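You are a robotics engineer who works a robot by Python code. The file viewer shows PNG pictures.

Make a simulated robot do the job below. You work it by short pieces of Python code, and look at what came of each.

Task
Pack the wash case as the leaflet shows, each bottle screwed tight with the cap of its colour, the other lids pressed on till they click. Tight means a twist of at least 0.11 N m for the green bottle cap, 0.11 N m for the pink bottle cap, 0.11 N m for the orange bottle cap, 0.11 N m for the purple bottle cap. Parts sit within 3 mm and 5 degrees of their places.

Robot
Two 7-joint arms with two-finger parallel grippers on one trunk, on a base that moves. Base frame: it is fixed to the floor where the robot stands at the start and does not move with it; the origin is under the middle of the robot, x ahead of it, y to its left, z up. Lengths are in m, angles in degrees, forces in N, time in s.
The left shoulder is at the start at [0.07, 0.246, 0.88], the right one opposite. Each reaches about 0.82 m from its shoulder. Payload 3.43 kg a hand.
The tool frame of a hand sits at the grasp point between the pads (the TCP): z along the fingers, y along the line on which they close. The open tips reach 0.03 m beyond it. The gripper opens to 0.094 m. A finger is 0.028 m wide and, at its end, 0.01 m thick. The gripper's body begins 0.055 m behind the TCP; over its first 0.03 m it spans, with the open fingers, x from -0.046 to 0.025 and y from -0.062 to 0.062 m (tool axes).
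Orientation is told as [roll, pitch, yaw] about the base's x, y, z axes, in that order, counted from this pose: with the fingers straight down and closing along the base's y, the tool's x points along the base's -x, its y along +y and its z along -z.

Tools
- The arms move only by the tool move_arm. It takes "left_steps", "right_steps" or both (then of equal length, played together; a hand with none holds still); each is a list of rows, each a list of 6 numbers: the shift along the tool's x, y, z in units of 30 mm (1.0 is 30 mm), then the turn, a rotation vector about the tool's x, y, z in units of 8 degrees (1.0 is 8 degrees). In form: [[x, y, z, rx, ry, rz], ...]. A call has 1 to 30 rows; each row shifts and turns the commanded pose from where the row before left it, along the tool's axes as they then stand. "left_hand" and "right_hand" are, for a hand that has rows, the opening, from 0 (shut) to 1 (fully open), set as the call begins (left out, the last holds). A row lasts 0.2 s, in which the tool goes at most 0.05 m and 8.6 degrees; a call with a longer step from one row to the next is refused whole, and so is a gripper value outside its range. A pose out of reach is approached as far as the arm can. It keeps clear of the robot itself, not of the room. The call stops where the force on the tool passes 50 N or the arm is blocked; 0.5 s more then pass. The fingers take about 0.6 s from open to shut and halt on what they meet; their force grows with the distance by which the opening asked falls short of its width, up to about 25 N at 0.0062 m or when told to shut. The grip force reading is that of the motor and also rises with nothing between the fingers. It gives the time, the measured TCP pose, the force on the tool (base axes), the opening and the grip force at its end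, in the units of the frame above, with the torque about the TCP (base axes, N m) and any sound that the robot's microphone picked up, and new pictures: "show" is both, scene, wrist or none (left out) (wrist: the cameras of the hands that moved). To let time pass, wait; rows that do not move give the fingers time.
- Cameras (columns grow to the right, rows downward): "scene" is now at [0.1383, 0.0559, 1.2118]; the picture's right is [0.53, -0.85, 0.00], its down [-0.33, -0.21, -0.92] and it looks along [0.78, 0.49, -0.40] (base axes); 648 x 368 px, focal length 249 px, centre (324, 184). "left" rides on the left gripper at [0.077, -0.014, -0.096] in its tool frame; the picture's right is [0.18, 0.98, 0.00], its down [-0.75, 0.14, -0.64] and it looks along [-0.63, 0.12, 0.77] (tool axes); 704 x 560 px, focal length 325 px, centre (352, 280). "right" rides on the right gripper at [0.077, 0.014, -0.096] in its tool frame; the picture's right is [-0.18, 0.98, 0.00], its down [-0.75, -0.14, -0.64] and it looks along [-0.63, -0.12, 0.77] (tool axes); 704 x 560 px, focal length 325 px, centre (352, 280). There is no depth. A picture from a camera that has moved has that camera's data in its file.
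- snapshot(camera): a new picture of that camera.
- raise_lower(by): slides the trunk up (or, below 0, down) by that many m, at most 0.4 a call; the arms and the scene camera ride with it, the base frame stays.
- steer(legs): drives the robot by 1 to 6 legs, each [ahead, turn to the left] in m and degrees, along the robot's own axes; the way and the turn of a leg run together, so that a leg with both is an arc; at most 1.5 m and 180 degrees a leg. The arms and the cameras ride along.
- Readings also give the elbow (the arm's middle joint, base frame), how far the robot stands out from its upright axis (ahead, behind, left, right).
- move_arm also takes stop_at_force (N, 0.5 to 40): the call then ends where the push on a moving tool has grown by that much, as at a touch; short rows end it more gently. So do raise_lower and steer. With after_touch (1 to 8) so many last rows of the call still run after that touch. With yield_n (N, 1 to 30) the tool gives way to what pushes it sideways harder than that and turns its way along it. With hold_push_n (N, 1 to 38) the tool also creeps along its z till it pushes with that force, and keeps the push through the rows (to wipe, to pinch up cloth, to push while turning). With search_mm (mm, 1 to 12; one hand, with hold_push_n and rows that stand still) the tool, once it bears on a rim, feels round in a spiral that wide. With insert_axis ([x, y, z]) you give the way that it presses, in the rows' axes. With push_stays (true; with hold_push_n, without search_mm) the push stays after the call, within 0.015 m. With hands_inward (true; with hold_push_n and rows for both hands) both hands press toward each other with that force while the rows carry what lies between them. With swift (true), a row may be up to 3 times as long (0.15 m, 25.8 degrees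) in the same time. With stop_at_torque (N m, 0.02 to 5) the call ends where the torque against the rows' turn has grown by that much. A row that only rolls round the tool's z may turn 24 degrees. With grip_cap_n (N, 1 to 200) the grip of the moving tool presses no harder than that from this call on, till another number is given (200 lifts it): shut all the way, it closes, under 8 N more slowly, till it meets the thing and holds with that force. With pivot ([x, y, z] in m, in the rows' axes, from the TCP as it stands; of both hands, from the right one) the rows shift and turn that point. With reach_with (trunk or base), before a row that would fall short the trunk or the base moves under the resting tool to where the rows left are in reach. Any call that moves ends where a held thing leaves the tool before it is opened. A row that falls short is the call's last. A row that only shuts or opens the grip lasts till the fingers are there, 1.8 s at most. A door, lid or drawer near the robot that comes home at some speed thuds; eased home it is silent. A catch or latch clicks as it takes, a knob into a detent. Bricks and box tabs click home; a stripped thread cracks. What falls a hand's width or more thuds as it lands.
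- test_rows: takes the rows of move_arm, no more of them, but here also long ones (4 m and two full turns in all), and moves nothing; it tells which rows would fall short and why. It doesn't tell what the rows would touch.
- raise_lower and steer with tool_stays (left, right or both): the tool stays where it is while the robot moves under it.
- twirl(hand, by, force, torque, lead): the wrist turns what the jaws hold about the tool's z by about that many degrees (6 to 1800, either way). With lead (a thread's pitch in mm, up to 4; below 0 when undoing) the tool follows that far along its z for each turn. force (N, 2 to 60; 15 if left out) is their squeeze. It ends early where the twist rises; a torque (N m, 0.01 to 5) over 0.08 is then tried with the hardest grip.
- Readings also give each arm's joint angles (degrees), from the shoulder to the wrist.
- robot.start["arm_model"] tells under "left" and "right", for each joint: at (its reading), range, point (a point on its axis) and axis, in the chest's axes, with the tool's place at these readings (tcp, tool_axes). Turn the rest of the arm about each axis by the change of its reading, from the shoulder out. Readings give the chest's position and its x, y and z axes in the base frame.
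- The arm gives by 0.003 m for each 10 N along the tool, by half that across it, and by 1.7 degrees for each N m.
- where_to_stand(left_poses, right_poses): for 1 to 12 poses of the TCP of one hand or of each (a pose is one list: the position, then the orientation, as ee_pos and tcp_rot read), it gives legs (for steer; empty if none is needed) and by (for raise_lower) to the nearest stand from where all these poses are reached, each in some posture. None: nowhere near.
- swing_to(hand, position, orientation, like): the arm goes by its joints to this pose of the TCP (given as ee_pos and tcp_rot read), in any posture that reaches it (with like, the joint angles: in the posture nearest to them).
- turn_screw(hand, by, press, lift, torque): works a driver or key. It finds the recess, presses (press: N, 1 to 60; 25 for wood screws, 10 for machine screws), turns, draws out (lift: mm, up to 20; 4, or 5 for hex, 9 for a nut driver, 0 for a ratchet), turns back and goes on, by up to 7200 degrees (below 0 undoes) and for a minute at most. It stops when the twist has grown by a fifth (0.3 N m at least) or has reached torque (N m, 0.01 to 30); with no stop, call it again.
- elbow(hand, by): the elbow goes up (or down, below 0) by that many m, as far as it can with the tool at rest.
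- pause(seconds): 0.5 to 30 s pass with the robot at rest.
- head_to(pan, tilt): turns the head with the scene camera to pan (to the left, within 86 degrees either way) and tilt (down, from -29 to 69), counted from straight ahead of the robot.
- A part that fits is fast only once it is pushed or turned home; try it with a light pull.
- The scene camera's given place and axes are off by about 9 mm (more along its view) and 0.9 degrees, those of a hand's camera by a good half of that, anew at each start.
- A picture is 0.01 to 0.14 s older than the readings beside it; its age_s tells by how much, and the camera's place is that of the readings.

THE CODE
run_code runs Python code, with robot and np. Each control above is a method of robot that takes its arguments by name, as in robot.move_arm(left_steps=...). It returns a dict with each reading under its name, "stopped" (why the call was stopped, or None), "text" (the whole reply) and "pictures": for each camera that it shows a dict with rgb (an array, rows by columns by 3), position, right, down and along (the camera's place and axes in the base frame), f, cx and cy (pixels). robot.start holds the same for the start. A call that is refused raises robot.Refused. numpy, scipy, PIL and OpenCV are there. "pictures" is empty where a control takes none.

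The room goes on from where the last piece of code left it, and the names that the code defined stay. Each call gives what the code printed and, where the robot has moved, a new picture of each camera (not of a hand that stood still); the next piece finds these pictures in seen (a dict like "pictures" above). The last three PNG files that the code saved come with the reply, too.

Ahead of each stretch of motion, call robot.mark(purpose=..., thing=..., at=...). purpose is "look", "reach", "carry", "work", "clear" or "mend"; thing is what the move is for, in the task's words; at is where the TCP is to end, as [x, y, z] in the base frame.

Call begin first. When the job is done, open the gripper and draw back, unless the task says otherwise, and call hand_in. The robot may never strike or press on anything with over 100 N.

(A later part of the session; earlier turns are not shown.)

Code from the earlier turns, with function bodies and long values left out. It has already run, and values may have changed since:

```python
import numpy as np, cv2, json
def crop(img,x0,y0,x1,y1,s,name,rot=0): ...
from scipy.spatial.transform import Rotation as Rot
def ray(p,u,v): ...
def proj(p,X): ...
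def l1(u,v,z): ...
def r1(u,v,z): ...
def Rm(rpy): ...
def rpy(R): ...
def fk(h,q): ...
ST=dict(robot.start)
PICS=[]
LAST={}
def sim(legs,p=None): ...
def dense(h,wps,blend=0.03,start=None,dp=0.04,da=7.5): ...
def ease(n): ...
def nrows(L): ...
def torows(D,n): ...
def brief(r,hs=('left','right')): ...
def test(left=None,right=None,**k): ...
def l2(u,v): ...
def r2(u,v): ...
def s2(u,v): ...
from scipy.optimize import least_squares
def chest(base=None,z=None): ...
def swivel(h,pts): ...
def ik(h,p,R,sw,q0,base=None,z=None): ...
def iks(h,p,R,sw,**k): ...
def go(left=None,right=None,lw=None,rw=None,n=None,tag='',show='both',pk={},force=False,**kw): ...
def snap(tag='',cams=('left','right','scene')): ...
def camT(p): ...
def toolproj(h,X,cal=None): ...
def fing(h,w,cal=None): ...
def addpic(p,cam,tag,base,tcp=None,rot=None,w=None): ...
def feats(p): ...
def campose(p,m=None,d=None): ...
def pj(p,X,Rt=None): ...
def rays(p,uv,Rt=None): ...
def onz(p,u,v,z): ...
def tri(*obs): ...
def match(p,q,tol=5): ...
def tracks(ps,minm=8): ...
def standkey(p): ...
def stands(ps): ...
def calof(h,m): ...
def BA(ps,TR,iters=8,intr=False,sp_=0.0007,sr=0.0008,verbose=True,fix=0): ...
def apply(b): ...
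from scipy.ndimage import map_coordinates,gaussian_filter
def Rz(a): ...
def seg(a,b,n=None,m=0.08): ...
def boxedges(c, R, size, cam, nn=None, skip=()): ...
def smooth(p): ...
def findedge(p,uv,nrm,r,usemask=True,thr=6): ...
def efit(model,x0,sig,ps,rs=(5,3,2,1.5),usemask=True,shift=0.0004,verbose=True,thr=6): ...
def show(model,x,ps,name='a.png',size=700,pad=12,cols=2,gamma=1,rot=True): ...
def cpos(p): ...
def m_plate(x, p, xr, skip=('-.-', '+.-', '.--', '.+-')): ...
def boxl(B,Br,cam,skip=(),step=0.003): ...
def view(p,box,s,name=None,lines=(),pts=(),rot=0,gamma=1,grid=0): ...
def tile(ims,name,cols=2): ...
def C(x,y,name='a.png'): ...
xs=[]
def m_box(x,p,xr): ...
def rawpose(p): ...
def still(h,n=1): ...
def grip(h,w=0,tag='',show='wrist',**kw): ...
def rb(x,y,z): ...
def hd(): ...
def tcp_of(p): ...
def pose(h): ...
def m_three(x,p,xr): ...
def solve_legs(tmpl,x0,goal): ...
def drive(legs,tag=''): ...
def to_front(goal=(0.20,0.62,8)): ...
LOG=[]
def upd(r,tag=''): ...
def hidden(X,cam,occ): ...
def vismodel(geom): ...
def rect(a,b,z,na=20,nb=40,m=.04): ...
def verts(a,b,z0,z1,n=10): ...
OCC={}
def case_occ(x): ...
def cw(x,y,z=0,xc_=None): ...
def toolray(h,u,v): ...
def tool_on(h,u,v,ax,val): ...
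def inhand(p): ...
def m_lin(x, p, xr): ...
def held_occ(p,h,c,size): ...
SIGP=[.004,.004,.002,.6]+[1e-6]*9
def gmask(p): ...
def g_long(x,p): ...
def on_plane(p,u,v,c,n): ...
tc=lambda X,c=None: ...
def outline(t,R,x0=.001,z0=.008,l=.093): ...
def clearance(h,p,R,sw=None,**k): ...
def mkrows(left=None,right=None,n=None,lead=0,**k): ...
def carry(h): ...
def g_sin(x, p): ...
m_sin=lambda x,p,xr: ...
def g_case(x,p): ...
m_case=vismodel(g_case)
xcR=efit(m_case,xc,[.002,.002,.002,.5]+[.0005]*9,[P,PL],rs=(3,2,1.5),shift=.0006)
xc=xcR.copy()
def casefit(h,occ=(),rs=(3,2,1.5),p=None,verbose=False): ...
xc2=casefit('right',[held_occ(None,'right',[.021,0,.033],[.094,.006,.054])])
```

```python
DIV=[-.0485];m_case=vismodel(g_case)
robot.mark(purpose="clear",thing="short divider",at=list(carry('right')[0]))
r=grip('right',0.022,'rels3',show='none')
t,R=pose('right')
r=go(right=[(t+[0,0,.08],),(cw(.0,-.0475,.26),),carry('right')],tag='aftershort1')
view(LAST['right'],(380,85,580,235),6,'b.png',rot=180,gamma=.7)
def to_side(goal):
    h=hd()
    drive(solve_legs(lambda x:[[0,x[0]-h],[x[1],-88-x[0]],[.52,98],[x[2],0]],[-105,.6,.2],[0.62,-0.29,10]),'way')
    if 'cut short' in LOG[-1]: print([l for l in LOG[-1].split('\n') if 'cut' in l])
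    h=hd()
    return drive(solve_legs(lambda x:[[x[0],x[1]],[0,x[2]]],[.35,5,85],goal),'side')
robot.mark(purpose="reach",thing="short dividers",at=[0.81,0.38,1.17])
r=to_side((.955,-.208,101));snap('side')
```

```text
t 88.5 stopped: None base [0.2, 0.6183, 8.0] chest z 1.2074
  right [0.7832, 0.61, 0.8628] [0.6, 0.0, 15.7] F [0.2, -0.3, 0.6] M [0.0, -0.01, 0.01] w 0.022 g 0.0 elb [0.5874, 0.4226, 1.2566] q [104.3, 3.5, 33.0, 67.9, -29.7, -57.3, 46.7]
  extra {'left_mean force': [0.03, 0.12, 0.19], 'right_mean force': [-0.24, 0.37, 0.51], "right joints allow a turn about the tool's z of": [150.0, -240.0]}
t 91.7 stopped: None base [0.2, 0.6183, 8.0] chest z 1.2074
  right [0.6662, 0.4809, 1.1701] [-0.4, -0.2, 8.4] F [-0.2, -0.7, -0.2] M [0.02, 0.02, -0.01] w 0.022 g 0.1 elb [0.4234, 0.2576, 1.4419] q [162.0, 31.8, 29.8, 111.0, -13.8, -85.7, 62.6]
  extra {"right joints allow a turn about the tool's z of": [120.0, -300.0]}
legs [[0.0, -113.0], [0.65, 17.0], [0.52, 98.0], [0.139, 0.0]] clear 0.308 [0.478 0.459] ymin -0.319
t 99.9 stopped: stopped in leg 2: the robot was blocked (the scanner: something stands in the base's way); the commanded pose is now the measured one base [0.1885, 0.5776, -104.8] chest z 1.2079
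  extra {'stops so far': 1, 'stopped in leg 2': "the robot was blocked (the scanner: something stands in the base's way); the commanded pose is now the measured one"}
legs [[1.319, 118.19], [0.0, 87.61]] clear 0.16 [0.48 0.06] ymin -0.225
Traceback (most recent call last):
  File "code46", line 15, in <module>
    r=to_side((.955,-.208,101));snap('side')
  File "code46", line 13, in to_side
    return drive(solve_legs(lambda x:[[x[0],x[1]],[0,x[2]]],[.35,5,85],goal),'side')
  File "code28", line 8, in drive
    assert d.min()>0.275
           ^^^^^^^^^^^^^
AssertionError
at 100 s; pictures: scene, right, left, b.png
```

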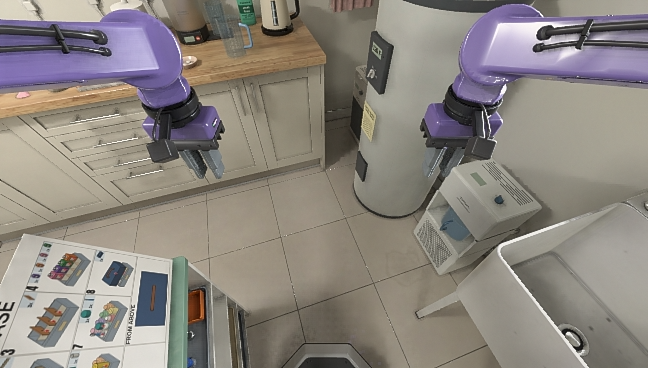

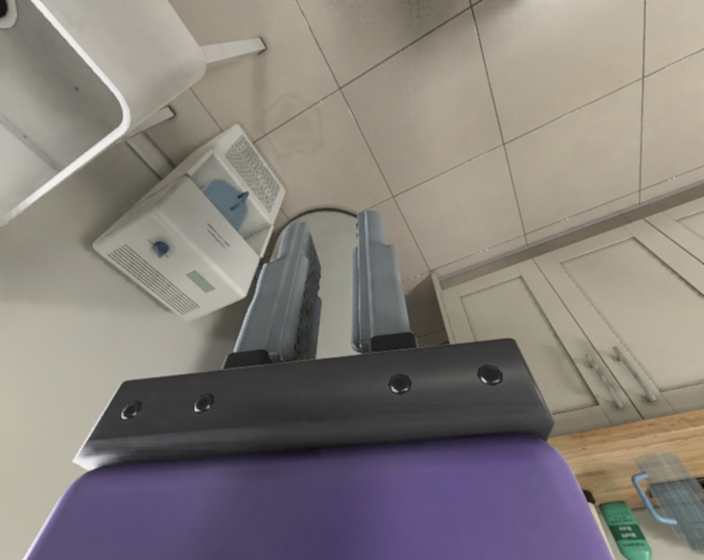

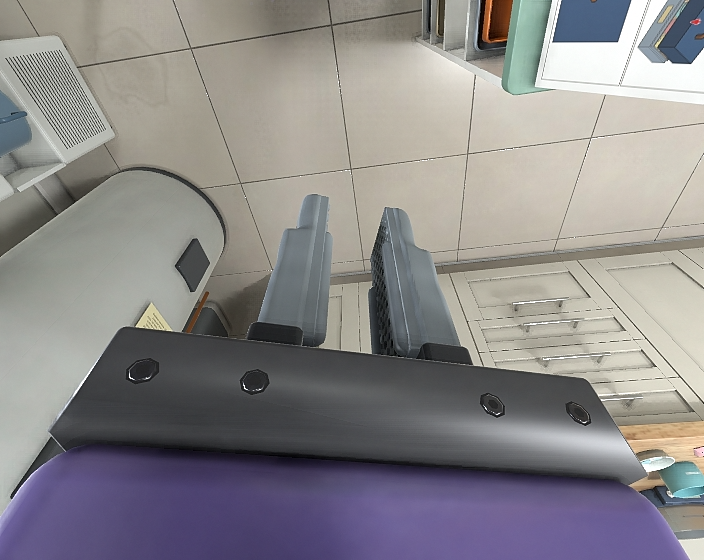

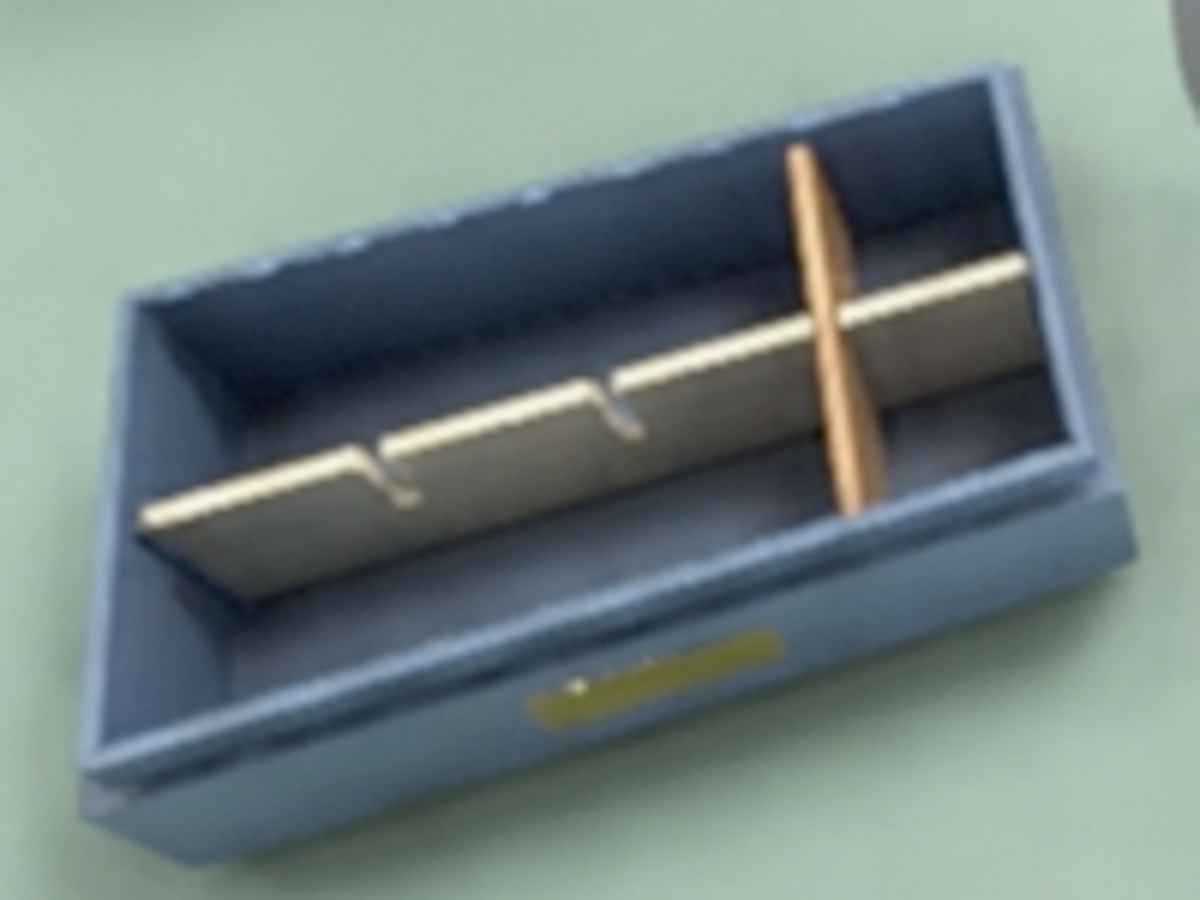

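```python
print(LOG[-1].split('\n')[-6:])
Ps,Pl_,Pr=LAST['scene'],LAST['left'],LAST['right']
B=[onz(Pl_,u,v,0.01)[:2] for u,v in[(125,168),(160,170),(195,185),(218,208),(227,235),(222,255)]]+[onz(Ps,u,v,0.01)[:2] for u,v in[(354,187),(362,206),(385,216),(410,214)]]+[onz(Pr,u,v,.01)[:2] for u,v in[(282,226),(320,208),(355,213)]]
B=np.array(B);s=least_squares(lambda x:np.linalg.norm(B-x[:2],axis=1)-x[2],[-.5,-.4,.25]);print('boiler',s.x,np.abs(s.fun).max());BOIL=s.x
print('cart',onz(Ps,246,311,0.02),onz(Ps,250,366,0.02),onz(Pl_,417,40,0.0),'sink',onz(Ps,418,316,0),onz(Ps,497,245,.85),onz(Pr,130,120,.85),'dehum',onz(Ps,440,275,0),onz(Ps,414,232,0))
def sweep(legs,p=None):
    o=sim(legs,p);out=[]
    for nm,(x,y,r) in dict(lh=(.44,.22,.09),rh=(.44,-.2,.09),le=(.15,.39,.07),re=(.15,-.39,.07)).items():
        a=np.radians(o[:,2]);X=o[:,0]+x*np.cos(a)-y*np.sin(a);Y=o[:,1]+x*np.sin(a)+y*np.cos(a);out.append((nm,round((np.hypot(X-BOIL[0],Y-BOIL[1])-BOIL[2]-r).min(),3)))
    return out
print('first trip',sweep([[0.0, 83.6], [0.545, 0.0], [0.52, -100.0], [0.418, 0.0]],[0.9865,-0.2169,106.4]))
```

```text
['stands out: [0.5, 0.272, 0.457, 0.463]', 'chest position: [0.1863, 0.5766, 1.2079]', 'chest axes: [[-0.2573, -0.9663, -0.0001], [0.9663, -0.2573, 0.0], [0.0, -0.0001, 1.0]]', 'head pan, tilt: [0.1, 52.0]', 'stops so far: 1', "stopped in leg 2: the robot was blocked (the scanner: something stands in the base's way); the commanded pose is now the measured one"]
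boiler [0.0583 0.897  1.3805] 0.17811390256073634
cart [0.4993 0.066  0.02  ] [0.497  0.3136 0.02  ] [0.5451 1.1017 0.    ] sink [-0.3897  0.3215  0.    ] [-0.3738  0.2873  0.85  ] [0.6767 0.217  0.85  ] dehum [-0.618   0.1577  0.    ] [-0.6006 -0.1351  0.    ]
first trip [('lh', np.float64(-1.283)), ('rh', np.float64(-1.222)), ('le', np.float64(-0.959)), ('re', np.float64(-0.897))]
at 100 s; pictures: none, as the robot has not moved
```

```python
snap('blocked');Ps,Pl_,Pr=LAST['scene'],LAST['left'],LAST['right']
B=[onz(Pl_,u,v,0.01)[:2] for u,v in[(125,168),(160,170),(195,185),(218,208),(227,235),(222,255)]]+[onz(Ps,u,v,0.01)[:2] for u,v in[(354,187),(362,206),(385,216),(410,214)]]+[onz(Pr,u,v,.01)[:2] for u,v in[(282,226),(320,208),(355,213)]]
B=np.array(B);s=least_squares(lambda x:np.linalg.norm(B-x[:2],axis=1)-x[2],[-.5,-.4,.25]);print('boiler',s.x,np.abs(s.fun).max());BOIL=s.x
print('cart',onz(Pl_,417,40,0.0),'sink',tri((Ps,497,245),(Pr,130,120)))
print('first trip',sweep([[0.0, 83.6], [0.545, 0.0], [0.52, -100.0], [0.418, 0.0]],[0.9865,-0.2169,106.4]))
```

```text
boiler [-0.5799 -0.5146  0.2638] 0.01170869877265368
cart [0.4974 0.0697 0.    ] sink (array([-0.3492,  0.295 ,  0.8813]), [[0.3, -0.0], [0.7, -0.1]])
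first trip [('lh', np.float64(0.065)), ('rh', np.float64(0.294)), ('le', np.float64(0.059)), ('re', np.float64(0.655))]
at 100 s; pictures: none, as the robot has not moved
```

```python
OBST=np.array([[.48,.06],[.478,.459],[.485,.3],[.455,.815],[.53,.6],[.99,.10],[1.05,.065],[1.11,.055],[.7,.075],[.85,.087],[-.35,.30],[-.37,.6],[-.39,-.33],[-.43,.94]])
def drive(legs,tag=''):
    o=sim(legs);d=np.linalg.norm(o[:,None,:2]-OBST[None],axis=2);sw=min(v for _,v in sweep(legs));print('legs',np.round(legs,3).tolist(),'clear',round(d.min(),3),OBST[d.min(0).argmin()],'ymin',round(o[:,1].min(),3),'boiler',sw)
    assert d.min()>0.275 and sw>0.03
    r=upd(robot.steer(legs=legs),tag);brief(r,[])
    if 'cut short' in r['text']: print([l for l in r['text'].split('\n') if 'cut' in l])
    if r['stopped']: raise RuntimeError(r['stopped'])
    return r
def to_side(goal):
    h=hd()
    drive(solve_legs(lambda x:[[0,-127-h],[.33,37],[x[0],0],[x[2],98],[x[1],0]],[.25,.2,.55],[0.62,-0.30,8]),'way')
    return drive(solve_legs(lambda x:[[x[0],x[1]],[0,x[2]]],[.35,5,85],goal),'side')
robot.mark(purpose="reach",thing="short dividers",at=[0.81,0.38,1.17])
r=to_side((.955,-.208,101));snap('side')
```

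```text
legs [[0.0, -22.2], [0.33, 37.0], [0.276, 0.0], [0.548, 98.0], [0.171, 0.0]] clear 0.313 [0.478 0.459] ymin -0.327 boiler 0.049
t 102.2 stopped: stopped in leg 1: the robot was blocked (the scanner: something stands in the base's way); the commanded pose is now the measured one base [0.1886, 0.5763, -105.8] chest z 1.2079
  extra {'stops so far': 2, 'stopped in leg 1': "the robot was blocked (the scanner: something stands in the base's way); the commanded pose is now the measured one"}
Traceback (most recent call last):
  File "code49", line 15, in <module>
    r=to_side((.955,-.208,101));snap('side')
  File "code49", line 12, in to_side
    drive(solve_legs(lambda x:[[0,-127-h],[.33,37],[x[0],0],[x[2],98],[x[1],0]],[.25,.2,.55],[0.62,-0.30,8]),'way')
    ~~~~~^^^^^^^^^^^^^^^^^^^^^^^^^^^^^^^^^^^^^^^^^^^^^^^^^^^^^^^^^^^^^^^^^^^^^^^^^^^^^^^^^^^^^^^^^^^^^^^^^^^^^^^^^^
  File "code49", line 8, in drive
    if r['stopped']: raise RuntimeError(r['stopped'])
                     ^^^^^^^^^^^^^^^^^^^^^^^^^^^^^^^^
RuntimeError: stopped in leg 1: the robot was blocked (the scanner: something stands in the base's way); the commanded pose is now the measured one
at 102 s; pictures: scene, right, left
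```

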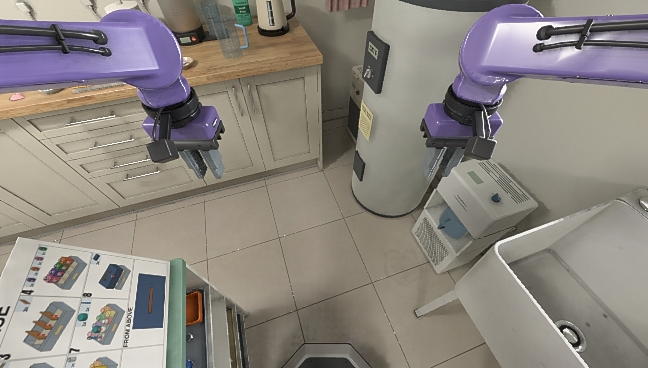

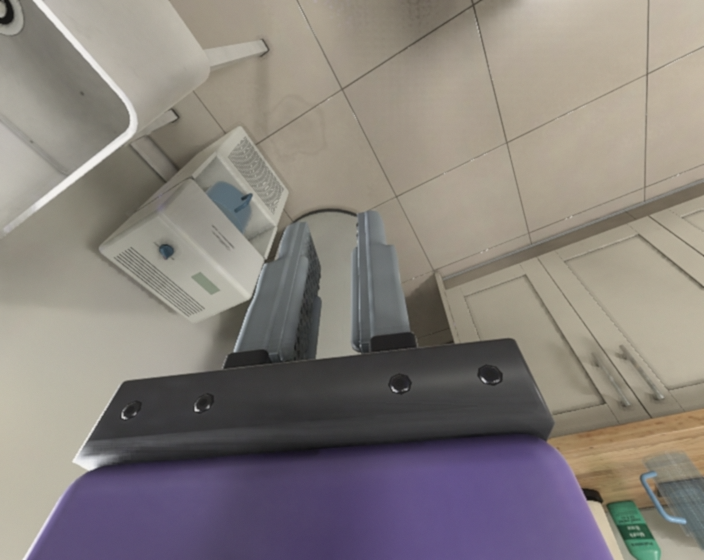

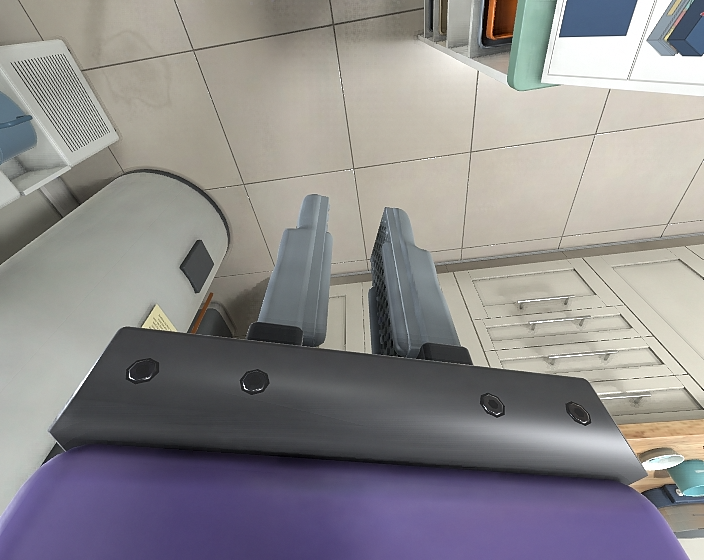

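```python
robot.mark(purpose="look",thing="the base and the shelf corner",at=ST['left_ee_pos'])
r=upd(robot.head_to(pan=45,tilt=69),'base');Ps=LAST['scene'];view(Ps,(0,150,648,368),2.4,'a.png',gamma=.7)
```

```text
at 104 s; pictures: scene, a.png
```

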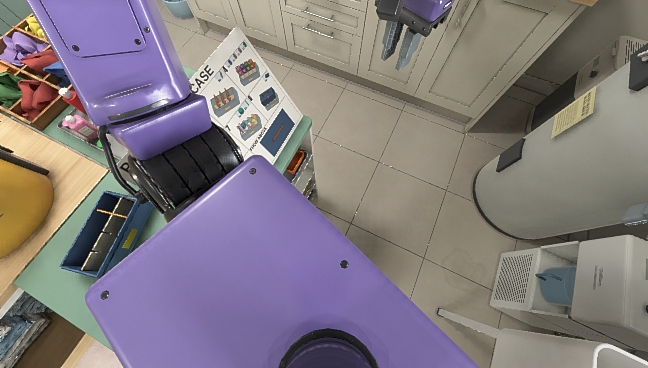

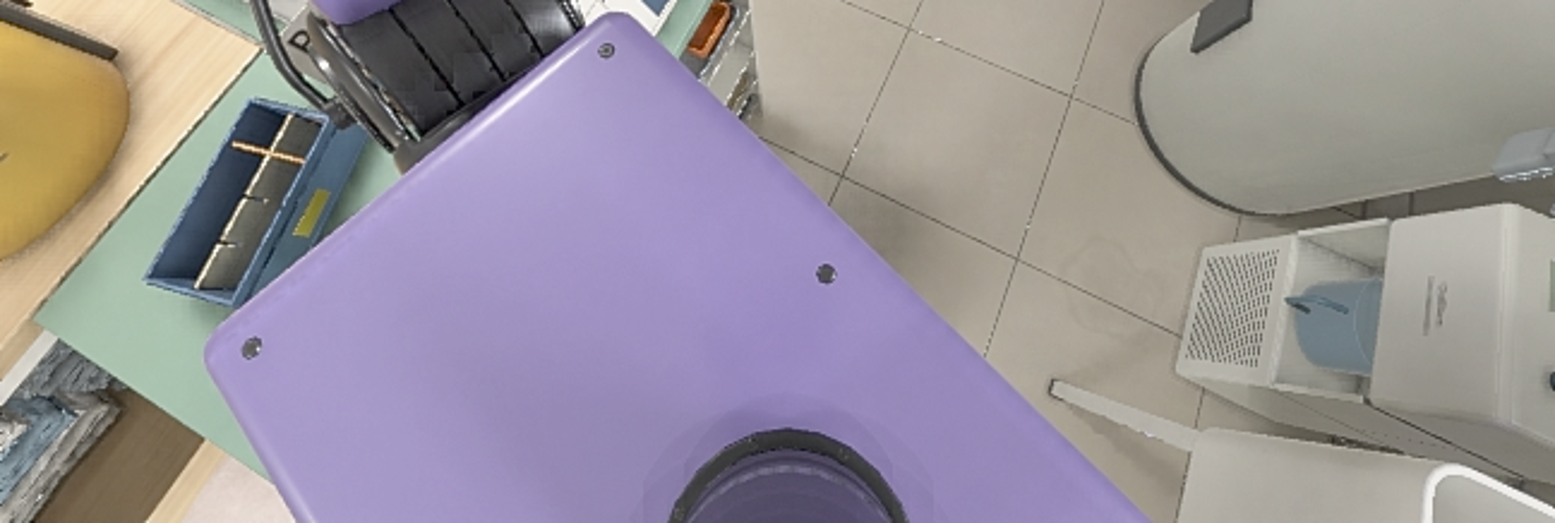

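```python
robot.mark(purpose="mend",thing="way past the shelf corner",at=[0.81,0.38,1.17])
r=upd(robot.head_to(pan=0,tilt=52),'head')
h=hd()
drive(solve_legs(lambda x:[[-.04,0],[0,-128-h],[.33,38],[x[0],0],[x[2],98],[x[1],0]],[.25,.2,.55],[0.62,-0.30,8]),'way')
robot.mark(purpose="reach",thing="short dividers",at=[0.81,0.38,1.17])
drive(solve_legs(lambda x:[[x[0],x[1]],[0,x[2]]],[.35,5,85],(.945,-.225,101)),'side');snap('side')
```

```text
legs [[-0.04, 0.0], [0.0, -22.2], [0.33, 38.0], [0.307, 0.0], [0.558, 98.0], [0.156, 0.0]] clear 0.312 [0.478 0.459] ymin -0.325 boiler 0.06
t 116.8 stopped: None base [0.6152, -0.3081, 8.5] chest z 1.2089
  extra {'stops so far': 2, 'cut short': 'leg 5'}
['cut short: leg 5']
legs [[0.341, 11.285], [0.0, 81.215]] clear 0.308 [1.05  0.065] ymin -0.305 boiler 0.837
t 122.8 stopped: None base [0.9451, -0.229, 100.5] chest z 1.2077
  extra {'stops so far': 2}
at 123 s; pictures: scene, right, left
```

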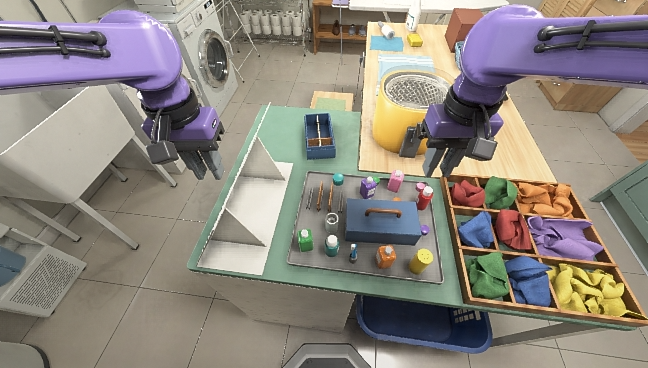

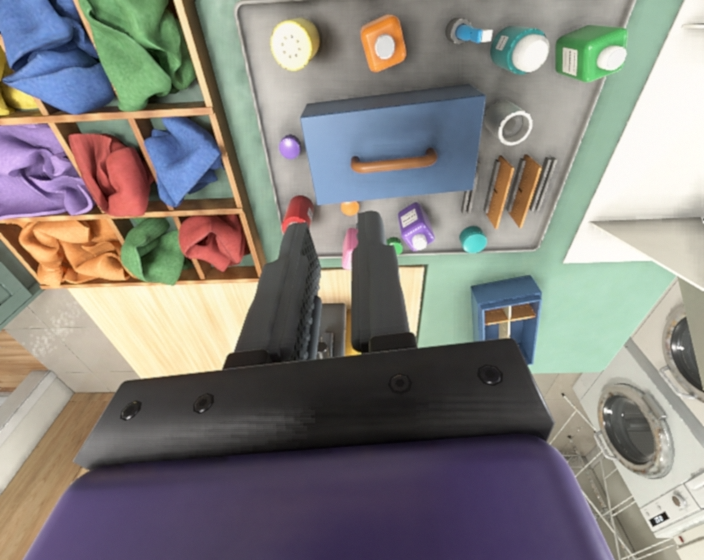

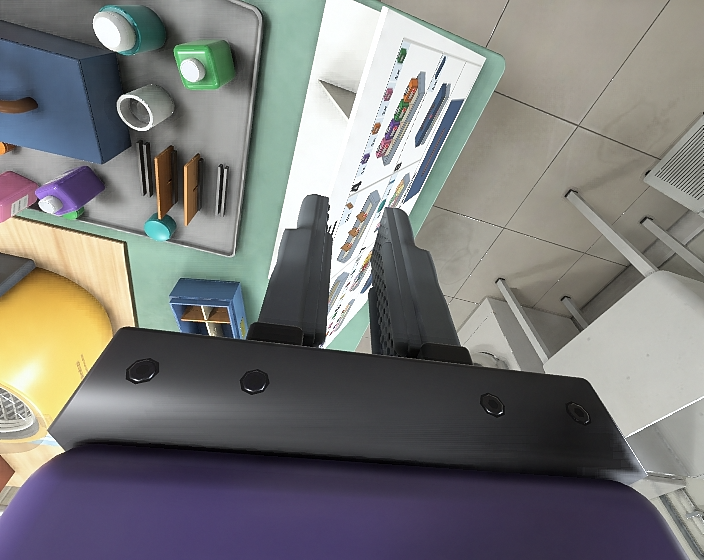

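```python
def gs(x,z): return np.r_[x[:2]+Rz(x[3])[:2,0]*0.021,z]
for h,k in(('left',0),('right',1)): print(clearance(h,gs(xs[k],.864),[0,0,93.3]))
test(left=[(gs(xs[0],1.12)+[0,-.06,0],[0,0,93.3]),(gs(xs[0],.95),),(gs(xs[0],.864),)],right=None)
test(right=[(gs(xs[1],1.05)+[.02,-.02,0],[0,0,93.3]),(gs(xs[1],.95),),(gs(xs[1],.864),)])
robot.mark(purpose="reach",thing="short divider",at=list(gs(xs[0],.864)))
r=go([(gs(xs[0],1.14)+[-.01,-.06,0],[0,0,93.3]),(gs(xs[0],1.0),),(gs(xs[0],.915),)],lw=.026,tag='pres1')
P=LAST['left']
def m_two(x,p,xr,ks=(0,1)):
    out=[]
    for k in ks:
        f=lambda x:np.r_[x[:2]-Rz(x[3])[:2,1]*0.0348*k,x[2],x[3],.0904,.003,.05];out+=m_plate(f(x),p,f(xr))
    return out
x1=efit(m_two,xs[0][:4],[.003,.003,.002,1],[P],rs=(5,3,2,1.5),shift=1e-6);print(xs[0][:4],pose('left')[0])
show(m_two,x1,[P],size=700)
```

```text
(np.float64(0.064), 'upper', 36, array([ 89., -13.,  35.,  31., -18., -76.,  46.]), np.float64(0.0))
(np.float64(0.123), 'wrist', 39, array([ 90., -11.,  38.,  34., -22., -75.,  62.]), np.float64(0.0))
every row is in reach
every row is in reach
t 126.1 stopped: None base [0.9451, -0.229, 100.4] chest z 1.2086
  left [0.8137, 0.3796, 0.9138] [-0.2, 0.4, 93.3] F [-0.2, 0.0, -0.9] M [-0.02, 0.0, 0.02] w 0.0264 g 0.1 elb [0.714, 0.0861, 1.2262] q [98.6, -11.8, 31.8, 39.5, -11.6, -76.2, 46.4]
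  extra {"left joints allow a turn about the tool's z of": [230.0, -130.0], 'stops so far': 2}
fit [ 0.8129  0.3593  0.8552 93.2793] 
  sd [0.     0.0001 0.0002 0.0487] 
  n/med [(203, 0.18)]
[ 0.8129  0.3586  0.8575 93.2889] [0.8136 0.3798 0.9143]
at 126 s; pictures: scene, left, a.png
```

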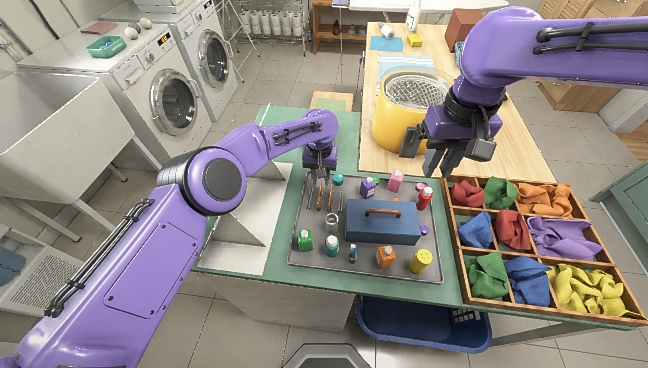

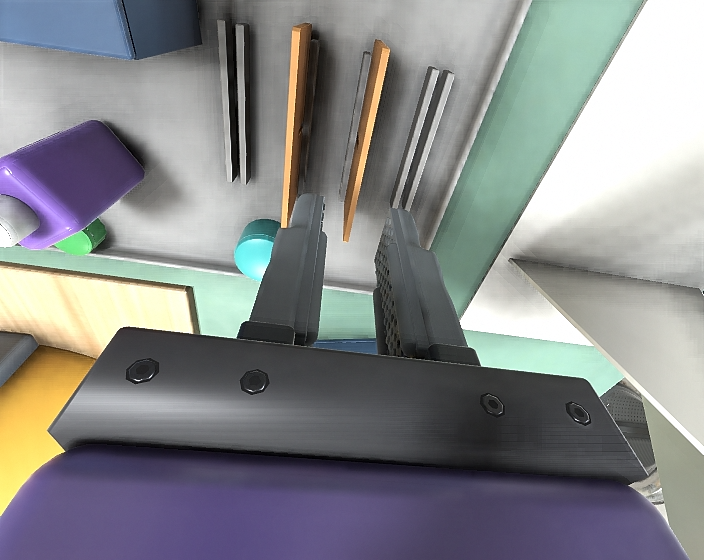

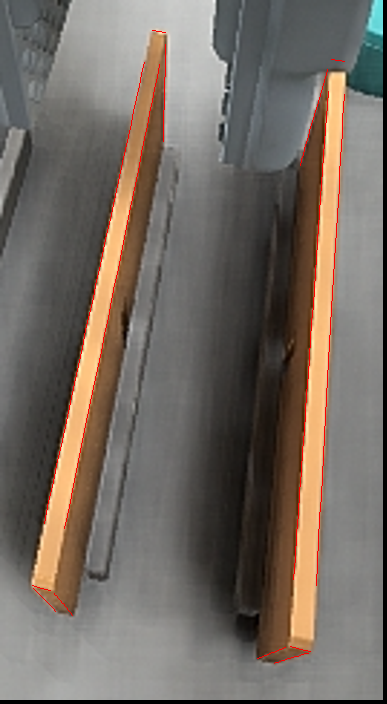

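```python
def brief(r,hs=('left','right')):
    print('t',r.get('time'),'stopped:',(r.get('stopped') or '')[:90],'base',r.get('robot x, y, heading'))
    for h in hs: print(' ',h,r[h+'_ee_pos'],r[h+'_tcp_rot'],'F',r[h+'_wrist_force'],'M',r[h+'_moment'],'w',r[h+'_width'],'g',r[h+'_grip_force'],'elb',r[h+'_elbow'],'q',np.round(r[h+'_joint angles']).astype(int).tolist())
    ex={k:v for k,v in r.items() if k not in robot.start and not k.startswith(('stopped','stops so')) and 'joints allow' not in k and not(k.endswith('mean force') and k.split('_')[0] not in hs)}
    if ex: print('  extra',ex)
g=gs(x1,.863)
r=go([(g,[0,0,x1[3]])],tag='ats1',show='none')
r=grip('left',0,'grips1')
robot.mark(purpose="reach",thing="short divider",at=list(gs(xs[1],.864)))
r=go([(g+[0,0,.07],),(g+[0,-.04,.25],),carry('left')],[(gs(xs[1],1.08)+[.04,-.03,0],[0,0,93.3]),(gs(xs[1],.99),),(gs(xs[1],.915),)],rw=.026,pk=dict(lead=9),tag='pres2')
P=LAST['right'];m_one=lambda x,p,xr:m_two(x,p,xr,(0,))
x2=efit(m_one,np.r_[xs[1][:2],.855,93.27],[.003,.003,.0003,1],[P],rs=(5,3,2,1.5),shift=1e-6);print(xs[1][:4],pose('right')[0])
show(m_one,x2,[P],size=600)
```

```text
t 127.1 stopped:  base [0.9451, -0.229, 100.4]
  left [0.8098, 0.3799, 0.8647] [0.3, -0.5, 93.3] F [-0.3, 0.5, -0.2] M [-0.02, 0.01, 0.01] w 0.0264 g 0.1 elb [0.7211, 0.0841, 1.185] q [90, -14, 29, 32, -13, -73, 44]
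t 127.6 stopped:  base [0.9451, -0.229, 100.4]
  left [0.8113, 0.3798, 0.8654] [0.3, -0.5, 93.2] F [1.0, -0.8, 0.1] M [-0.01, -0.1, 0.02] w 0.0019 g 25.2 elb [0.7207, 0.0845, 1.1856] q [90, -14, 29, 32, -13, -73, 44]
  extra {'left_mean force': [0.63, -0.08, 0.24]}
t 132.3 stopped:  base [0.9451, -0.229, 100.4]
  left [0.6469, 0.1657, 1.1677] [0.1, -0.1, 100.4] F [-0.3, 0.0, 0.0] M [0.0, 0.02, 0.0] w 0.0021 g 25.1 elb [0.5444, -0.1412, 1.4521] q [166, 29, 23, 112, -11, -82, 56]
  right [0.8469, 0.3807, 0.9154] [-0.1, -0.1, 93.1] F [-0.3, -0.3, 0.4] M [-0.03, -0.01, -0.01] w 0.0261 g 0.0 elb [1.0508, 0.1473, 1.2354] q [101, -12, 31, 43, -11, -74, 62]
fit [ 0.8476  0.36    0.8552 93.225 ] 
  sd [0.     0.0001 0.0003 0.0712] 
  n/med [(111, 0.17)]
[ 0.8477  0.3606  0.857  93.2198] [0.8472 0.3803 0.916 ]
at 132 s; pictures: scene, right, left, a.png
```

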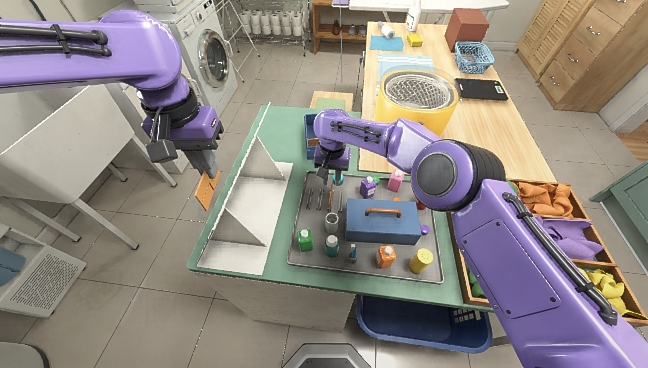

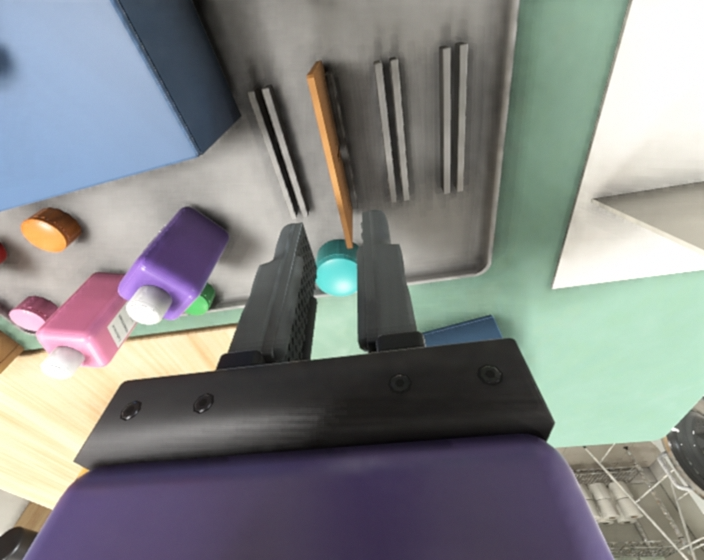

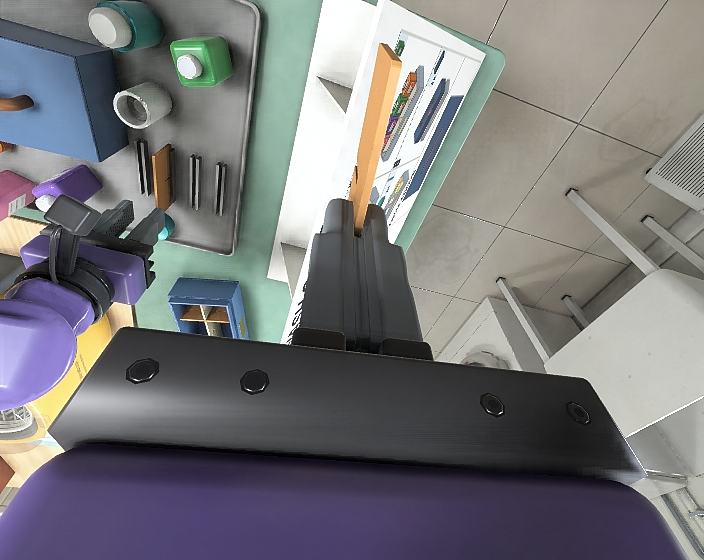

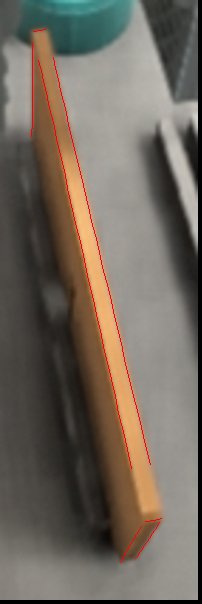

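```python
CMD={}
def _b():
    b=ST['robot x, y, heading'];return np.array([b[0],b[1],0.]),Rz(b[2])
def setcmd(h,p,R,V):
    o,B=_b();CMD[h]=(B.T@(np.array(p)-o),B.T@R,V)
def cmd(h):
    o,B=_b();p,R,V=CMD[h];return o+B@p,B@R
def fuse(h,sig):
    p,R=cmd(h);V=CMD[h][2];m,Q=pose(h);K=V/(V+sig**2)
    setcmd(h,p+K*(m-p),R@Rot.from_rotvec(K*Rot.from_matrix(R.T@Q).as_rotvec()).as_matrix(),V*(1-K))
def resync(h): setcmd(h,*pose(h),1.0)
def mkrows(left=None,right=None,n=None,lead=0,**k):
    D={h:dense(h,w,start=cmd(h),**k) for h,w in(('left',left),('right',right)) if w};mkrows.D=D
    if lead==0 or len(D)<2:
        n=n or max(nrows(d[2]) for d in D.values());return {h+'_steps':torows(d,n) for h,d in D.items()}
    R={h:torows(d,nrows(d[2])) for h,d in D.items()};late='right' if lead>0 else 'left';R[late]=[[0.]*6]*abs(lead)+R[late];n=max(map(len,R.values()))
    return {h+'_steps':r+[[0.]*6]*(n-len(r)) for h,r in R.items()}
def go(left=None,right=None,lw=None,rw=None,n=None,tag='',show='both',pk={},force=False,**kw):
    rows=mkrows(left,right,n,**pk);D=mkrows.D
    t=robot.test_rows(**rows)['text']
    if 'every row is in reach' not in t and not force: raise RuntimeError('NOT MOVED: '+t)
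    if lw is not None: kw['left_hand']=min(1,lw/0.094)
    if rw is not None: kw['right_hand']=min(1,rw/0.094)
    r=upd(robot.move_arm(show=show,**rows,**kw),tag);brief(r,list(D))
    for h,(X,sl,L,_) in D.items():
        l=np.linalg.norm(np.diff(X,axis=0),axis=1).sum();V=CMD[h][2]+(l*2.5)**2+.03;m=pose(h)[0]
        if r['stopped'] or 'approached as far' in r['text'] or any(k in kw for k in('hold_push_n','yield_n')):
            i=np.linalg.norm(X-m,axis=1).argmin();setcmd(h,X[i],sl(L*i/800).as_matrix(),V+.3)
            if np.linalg.norm(X[i]-m)>.003: resync(h)
        else: setcmd(h,X[-1],sl(L).as_matrix(),V)
        fuse(h,0.8 if l<0.1 else 2.0)
    return r
resync('left');setcmd('right',gs(xs[1],.915),Rm([0,0,93.3]),1.0);fuse('right',2.)
g=gs(x2,.863)
r=go(right=[(g,[0,0,x2[3]])],tag='ats2',show='none')
r=grip('right',0,'grips2')
robot.mark(purpose="carry",thing="short dividers",at=list(carry('right')[0]))
r=go(right=[(g+[0,0,.07],),(g+[.01,-.015,.15],),carry('right')],tag='carry',show='none')
def to_front(goal=(0.19,0.625,8)):
    h=hd()
    drive(solve_legs(lambda x:[[0,x[0]-h],[x[1],0],[.52,90-x[0]],[x[2],0]],[190,.55,.4],[0.10,0.40,90]),'way')
    return drive(solve_legs(lambda x:[[x[0],0],[x[1],x[2]]],[.1,.17,-82],goal),'front')
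r=to_front();snap('front')
```

```text
t 133.4 stopped:  base [0.9451, -0.229, 100.4]
  right [0.8464, 0.3803, 0.8628] [-0.1, -0.1, 93.1] F [0.4, 0.3, -0.1] M [0.04, 0.03, -0.03] w 0.0261 g 0.2 elb [1.0404, 0.1437, 1.1917] q [92, -14, 28, 35, -12, -72, 59]
t 134.0 stopped:  base [0.9451, -0.229, 100.5]
  right [0.8466, 0.3804, 0.8627] [0.0, -0.1, 93.2] F [0.2, 0.7, -0.2] M [-0.04, 0.0, 0.0] w 0.0018 g 24.7 elb [1.0404, 0.1437, 1.1917] q [92, -14, 28, 35, -12, -72, 59]
  extra {'right_mean force': [-0.3, -0.21, 0.23]}
t 137.1 stopped:  base [0.9451, -0.229, 100.5]
  right [1.0627, 0.2393, 1.1714] [0.3, 0.0, 100.5] F [0.4, 0.7, 0.1] M [-0.02, 0.0, 0.0] w 0.0018 g 24.8 elb [1.2906, 0.0072, 1.449] q [164, 31, 28, 112, -12, -84, 61]
legs [[0.0, 89.5], [0.503, 0.0], [0.52, -100.0], [0.423, 0.0]] clear 0.312 [1.05  0.065] ymin -0.321 boiler 0.057
t 150.7 stopped:  base [0.0797, 0.3903, 91.0]
  extra {'cut short': 'leg 3'}
['cut short: leg 3']
legs [[0.103, 0.0], [0.189, -83.0]] clear 0.326 [0.455 0.815] ymin 0.395 boiler 0.753
t 155.8 stopped:  base [0.1927, 0.6279, 8.6]
at 156 s; pictures: scene, right, left
```

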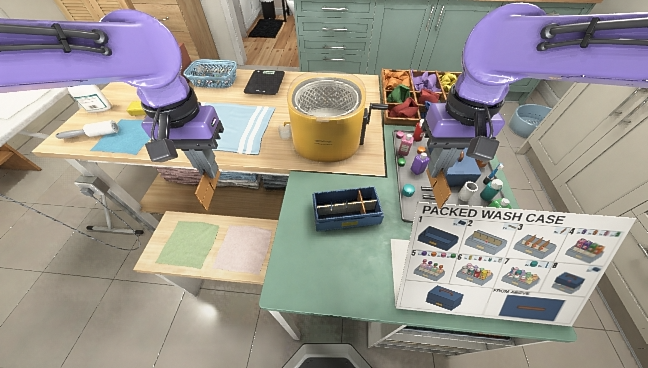

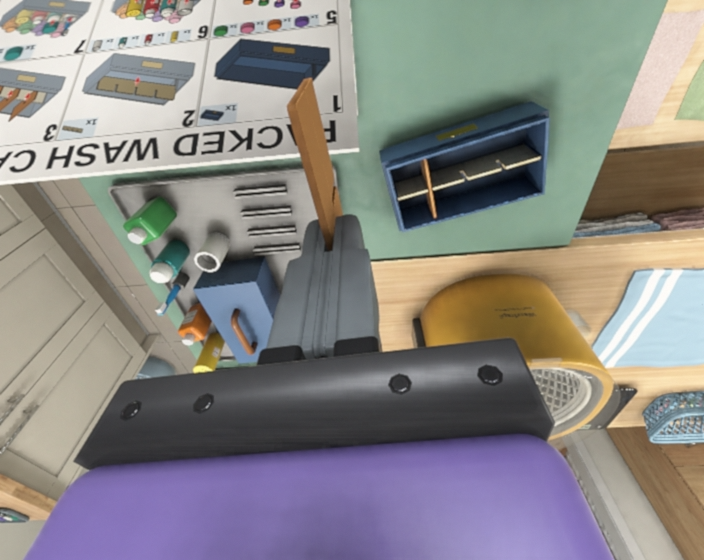

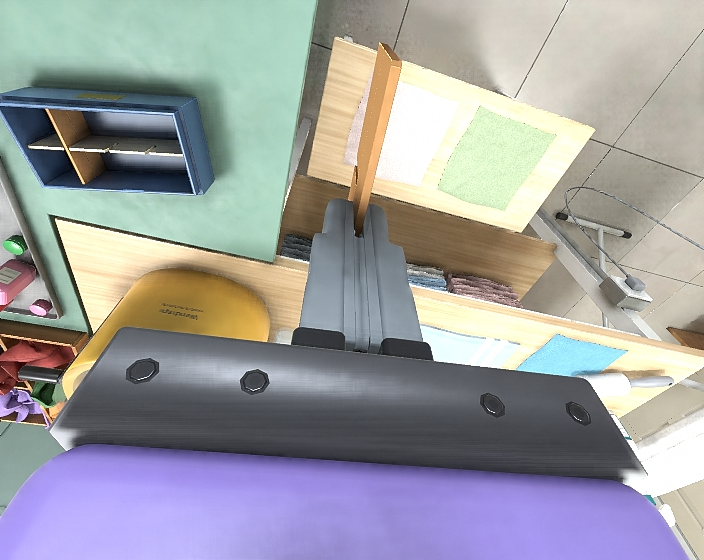

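```python
def refit(ps=None,verbose=True):
    global xc
    ps=ps or [LAST['left'],LAST['right']]
    xc=efit(m_case,xc,[.004,.004,.001,1]+[1e-6]*9,ps,rs=(5,3,2,1.5),shift=.0006,verbose=False);print('case',xc[:4]);return xc
refit()
def heldshort(h):
    Q=inhand(LAST[h]);x=efit(m_sin,[.0205,0,.008,0,0],[.002,.0004,.002,.7,.5],[Q],rs=(5,3,2,1.5),usemask=False,shift=1e-6,verbose=False);print(h,'in hand',x);return x
for h in('left','right'): fuse(h,1.);heldshort(h)
xin=heldshort('right')
robot.mark(purpose="carry",thing="short divider",at=list(cw(.021,0,.003)))
r=go(right=[(cw(.01,-.005,.25),[0,0,xc[3]]),(cw(.0207,-.0007,.10),),(cw(.0207,-.0007,.068),)],tag='hovers2')
xin=heldshort('right');xc2=casefit('right',[held_occ(None,'right',[.021,0,.033],[.094,.006,.054])]);print('cmd',tc(cmd('right')[0],xc2)*1e3)
P=LAST['right'];view(P,(240,60,440,260),5,'a.png',[pj(P,cw(0,0,0,xc2)+np.array([[0,y,-.0065],[0,y,-.03]])@Rz(xc2[3]).T) for y in(-.0005,.0474)],rot=180,gamma=.7)
```

```text
case [ 0.7535  0.6482  0.854  16.0416]
left in hand [ 0.0199  0.0002  0.0097 -0.557   0.1519]
right in hand [ 0.0197 -0.0001  0.0093  0.1134 -0.0386]
right in hand [ 0.0197 -0.0001  0.0093  0.1134 -0.0386]
t 158.8 stopped:  base [0.1927, 0.6279, 8.6]
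  right [0.774, 0.6542, 0.9214] [0.0, 0.0, 15.7] F [-0.3, -0.2, -0.5] M [-0.02, 0.01, 0.02] w 0.0018 g 25.2 elb [0.5704, 0.4575, 1.2909] q [112, -1, 33, 68, -21, -63, 49]
right in hand [ 0.0203  0.0004  0.0064 -0.3976 -0.1238]
case [ 0.7531  0.6487  0.856  16.4661] tcp in case [21.4408 -0.8023 65.7445] rot rel [-0.0383  0.0071 -0.7573]
cmd [21.1078 -1.2673 65.9993]
at 159 s; pictures: scene, right, a.png
```

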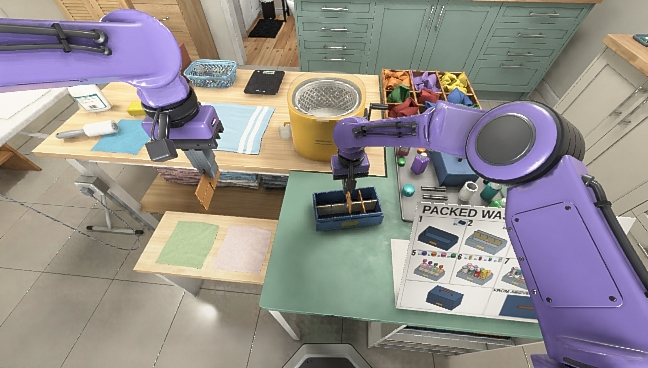

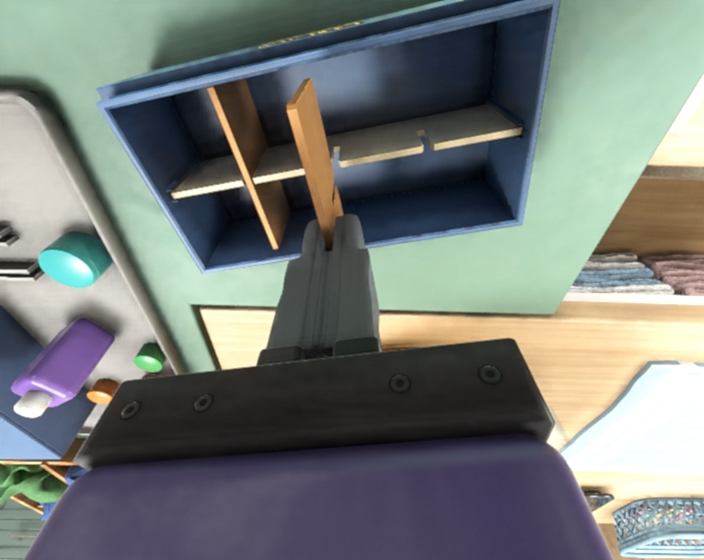

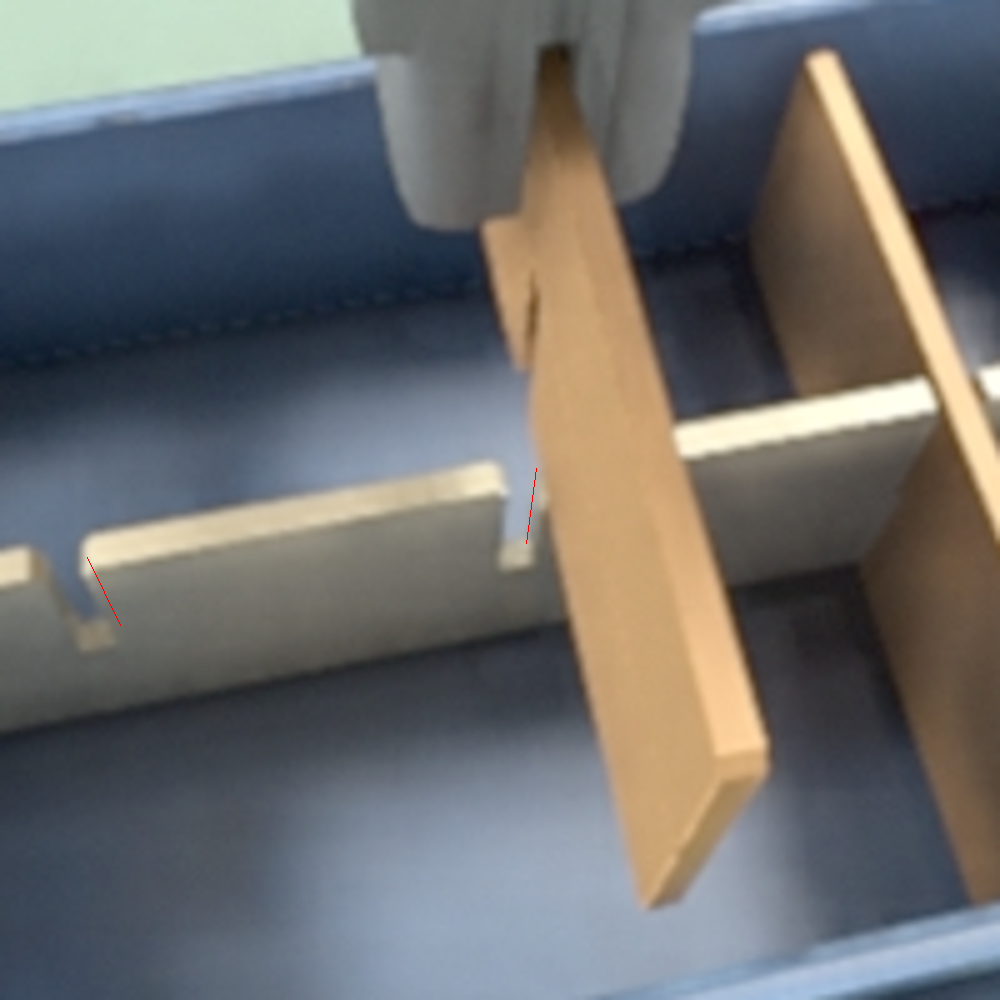

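```python
def score(model,x,ps,r=1.5):
    tot=0;n=0
    for p in ps:
        U=[pj(p,l) for l in model(x,p,x)];T=np.vstack([np.gradient(u,axis=0) for u in U]);U=np.vstack(U);Nn=np.c_[-T[:,1],T[:,0]]/(np.linalg.norm(T,axis=1,keepdims=True)+1e-9)
        E,ok=findedge(p,U,Nn,r);e=np.linalg.norm(E-U,axis=1);tot+=(np.exp(-.5*(e/.5)**2)*ok).sum();n+=len(U)
    return tot/n
def coarse(model,x0,ps,steps,usemask=True,top=3):
    """grid search on mean edge strength; steps: {index:offsets}"""
    import itertools
    ks=list(steps);out=[];pre=[]
    for p in ps:
        im=smooth(p)
        if 'gx' not in p: p['gx']=np.gradient(im,axis=1);p['gy']=np.gradient(im,axis=0)
        U=[pj(p,l) for l in model(x0,p,x0)];T=np.vstack([np.gradient(u,axis=0) for u in U]);U=np.vstack(U);Nn=np.c_[-T[:,1],T[:,0]]/(np.linalg.norm(T,axis=1,keepdims=True)+1e-9);J=[]
        for k in ks:
            x=np.array(x0,float);h=np.abs(steps[k]).max()/4+1e-9;x[k]+=h;J.append((pj(p,np.vstack(model(x,p,x0)))-U)/h)
        H,W=im.shape[:2];ok=(U[:,0]>3)&(U[:,0]<W-4)&(U[:,1]>3)&(U[:,1]<H-4)
        if usemask: ok&=p['gm'][np.clip(U[:,1].round().astype(int),0,H-1),np.clip(U[:,0].round().astype(int),0,W-1)]>0
        pre.append((p,U[ok],Nn[ok],np.array(J)[:,ok]))
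    G=np.array(list(itertools.product(*[steps[k] for k in ks])));S=np.zeros(len(G))
    for p,U,Nn,J in pre:
        Q=U[None]+np.einsum('gk,knd->gnd',G,J);co=[Q[...,1],Q[...,0]]
        g=np.sqrt(sum((map_coordinates(p['gx'][...,c],co,order=1,mode='nearest')*Nn[:,0]+map_coordinates(p['gy'][...,c],co,order=1,mode='nearest')*Nn[:,1])**2 for c in range(3)))
        S+=np.sqrt(np.minimum(g,60)).sum(1)
    x=np.array(x0,float);x[ks]+=G[S.argmax()];return x
g_=lambda a,n:np.linspace(-a,a,n)
xc[:4]=[.7509,.6494,.8596,15.8];ZC=.8596
def fitcase(ps,rng=.004,rot=.8):
    x0=xc.copy();x0[2]=ZC;n=int(rng/.0005)*2+1 if rng<.005 else 25
    x=coarse(m_case,x0,ps,{0:g_(rng,n),1:g_(rng,n),3:g_(rot,5)})
    x=efit(m_case,x,[.002,.002,.0007,.5]+[1e-6]*9,ps,rs=(1.8,1.5,1.2),shift=1e-6 if len(ps)==1 else .0006,verbose=False);return x,score(m_case,x,ps)
def casefit(h,occ=(),p=None,**k):
    P=p or LAST[h];OCC[P['id']]=list(occ);x,s=fitcase([P],**k);t,R=tcp_of(P)
    print('case',x[:4],'score',round(s,2),'tcp in case',tc(t,x)*1e3,'cmd',tc(cmd(h)[0],x)*1e3,'rot rel',rpy(Rz(x[3]).T@R));return x
def refit(ps=None,**k):
    global xc
    xc,s=fitcase(ps or [LAST['left'],LAST['right']],**k);print('case',xc[:4],'score',round(s,2));return xc
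refit([p for p in PICS if p['tag']=='front' and p['cam']!='scene'][-2:])
xc2=casefit('right',[held_occ(None,'right',[.021,0,.033],[.094,.006,.054])])
print([tc(onz(*C(x,y),xc2[2]-.006),xc2)[:2] for x,y in[(500,478),(87,553),(35,565),(930,393)]])
show(m_case,xc2,[P],'b.png',size=1300,gamma=.7)
```

```text
case [ 0.7513  0.6492  0.8596 15.9492] score 0.67
case [ 0.7507  0.6498  0.8603 15.9474] score 0.46 tcp in case [23.4528 -2.3645 61.3524] cmd [23.1241 -2.8325 61.6071] rot rel [-0.0383  0.0071 -0.2386]
[array([-0.    ,  0.0024]), array([0.0002, 0.045 ]), array([0.    , 0.0502]), array([ 0.0004, -0.0452])]
at 159 s; pictures: b.png
```

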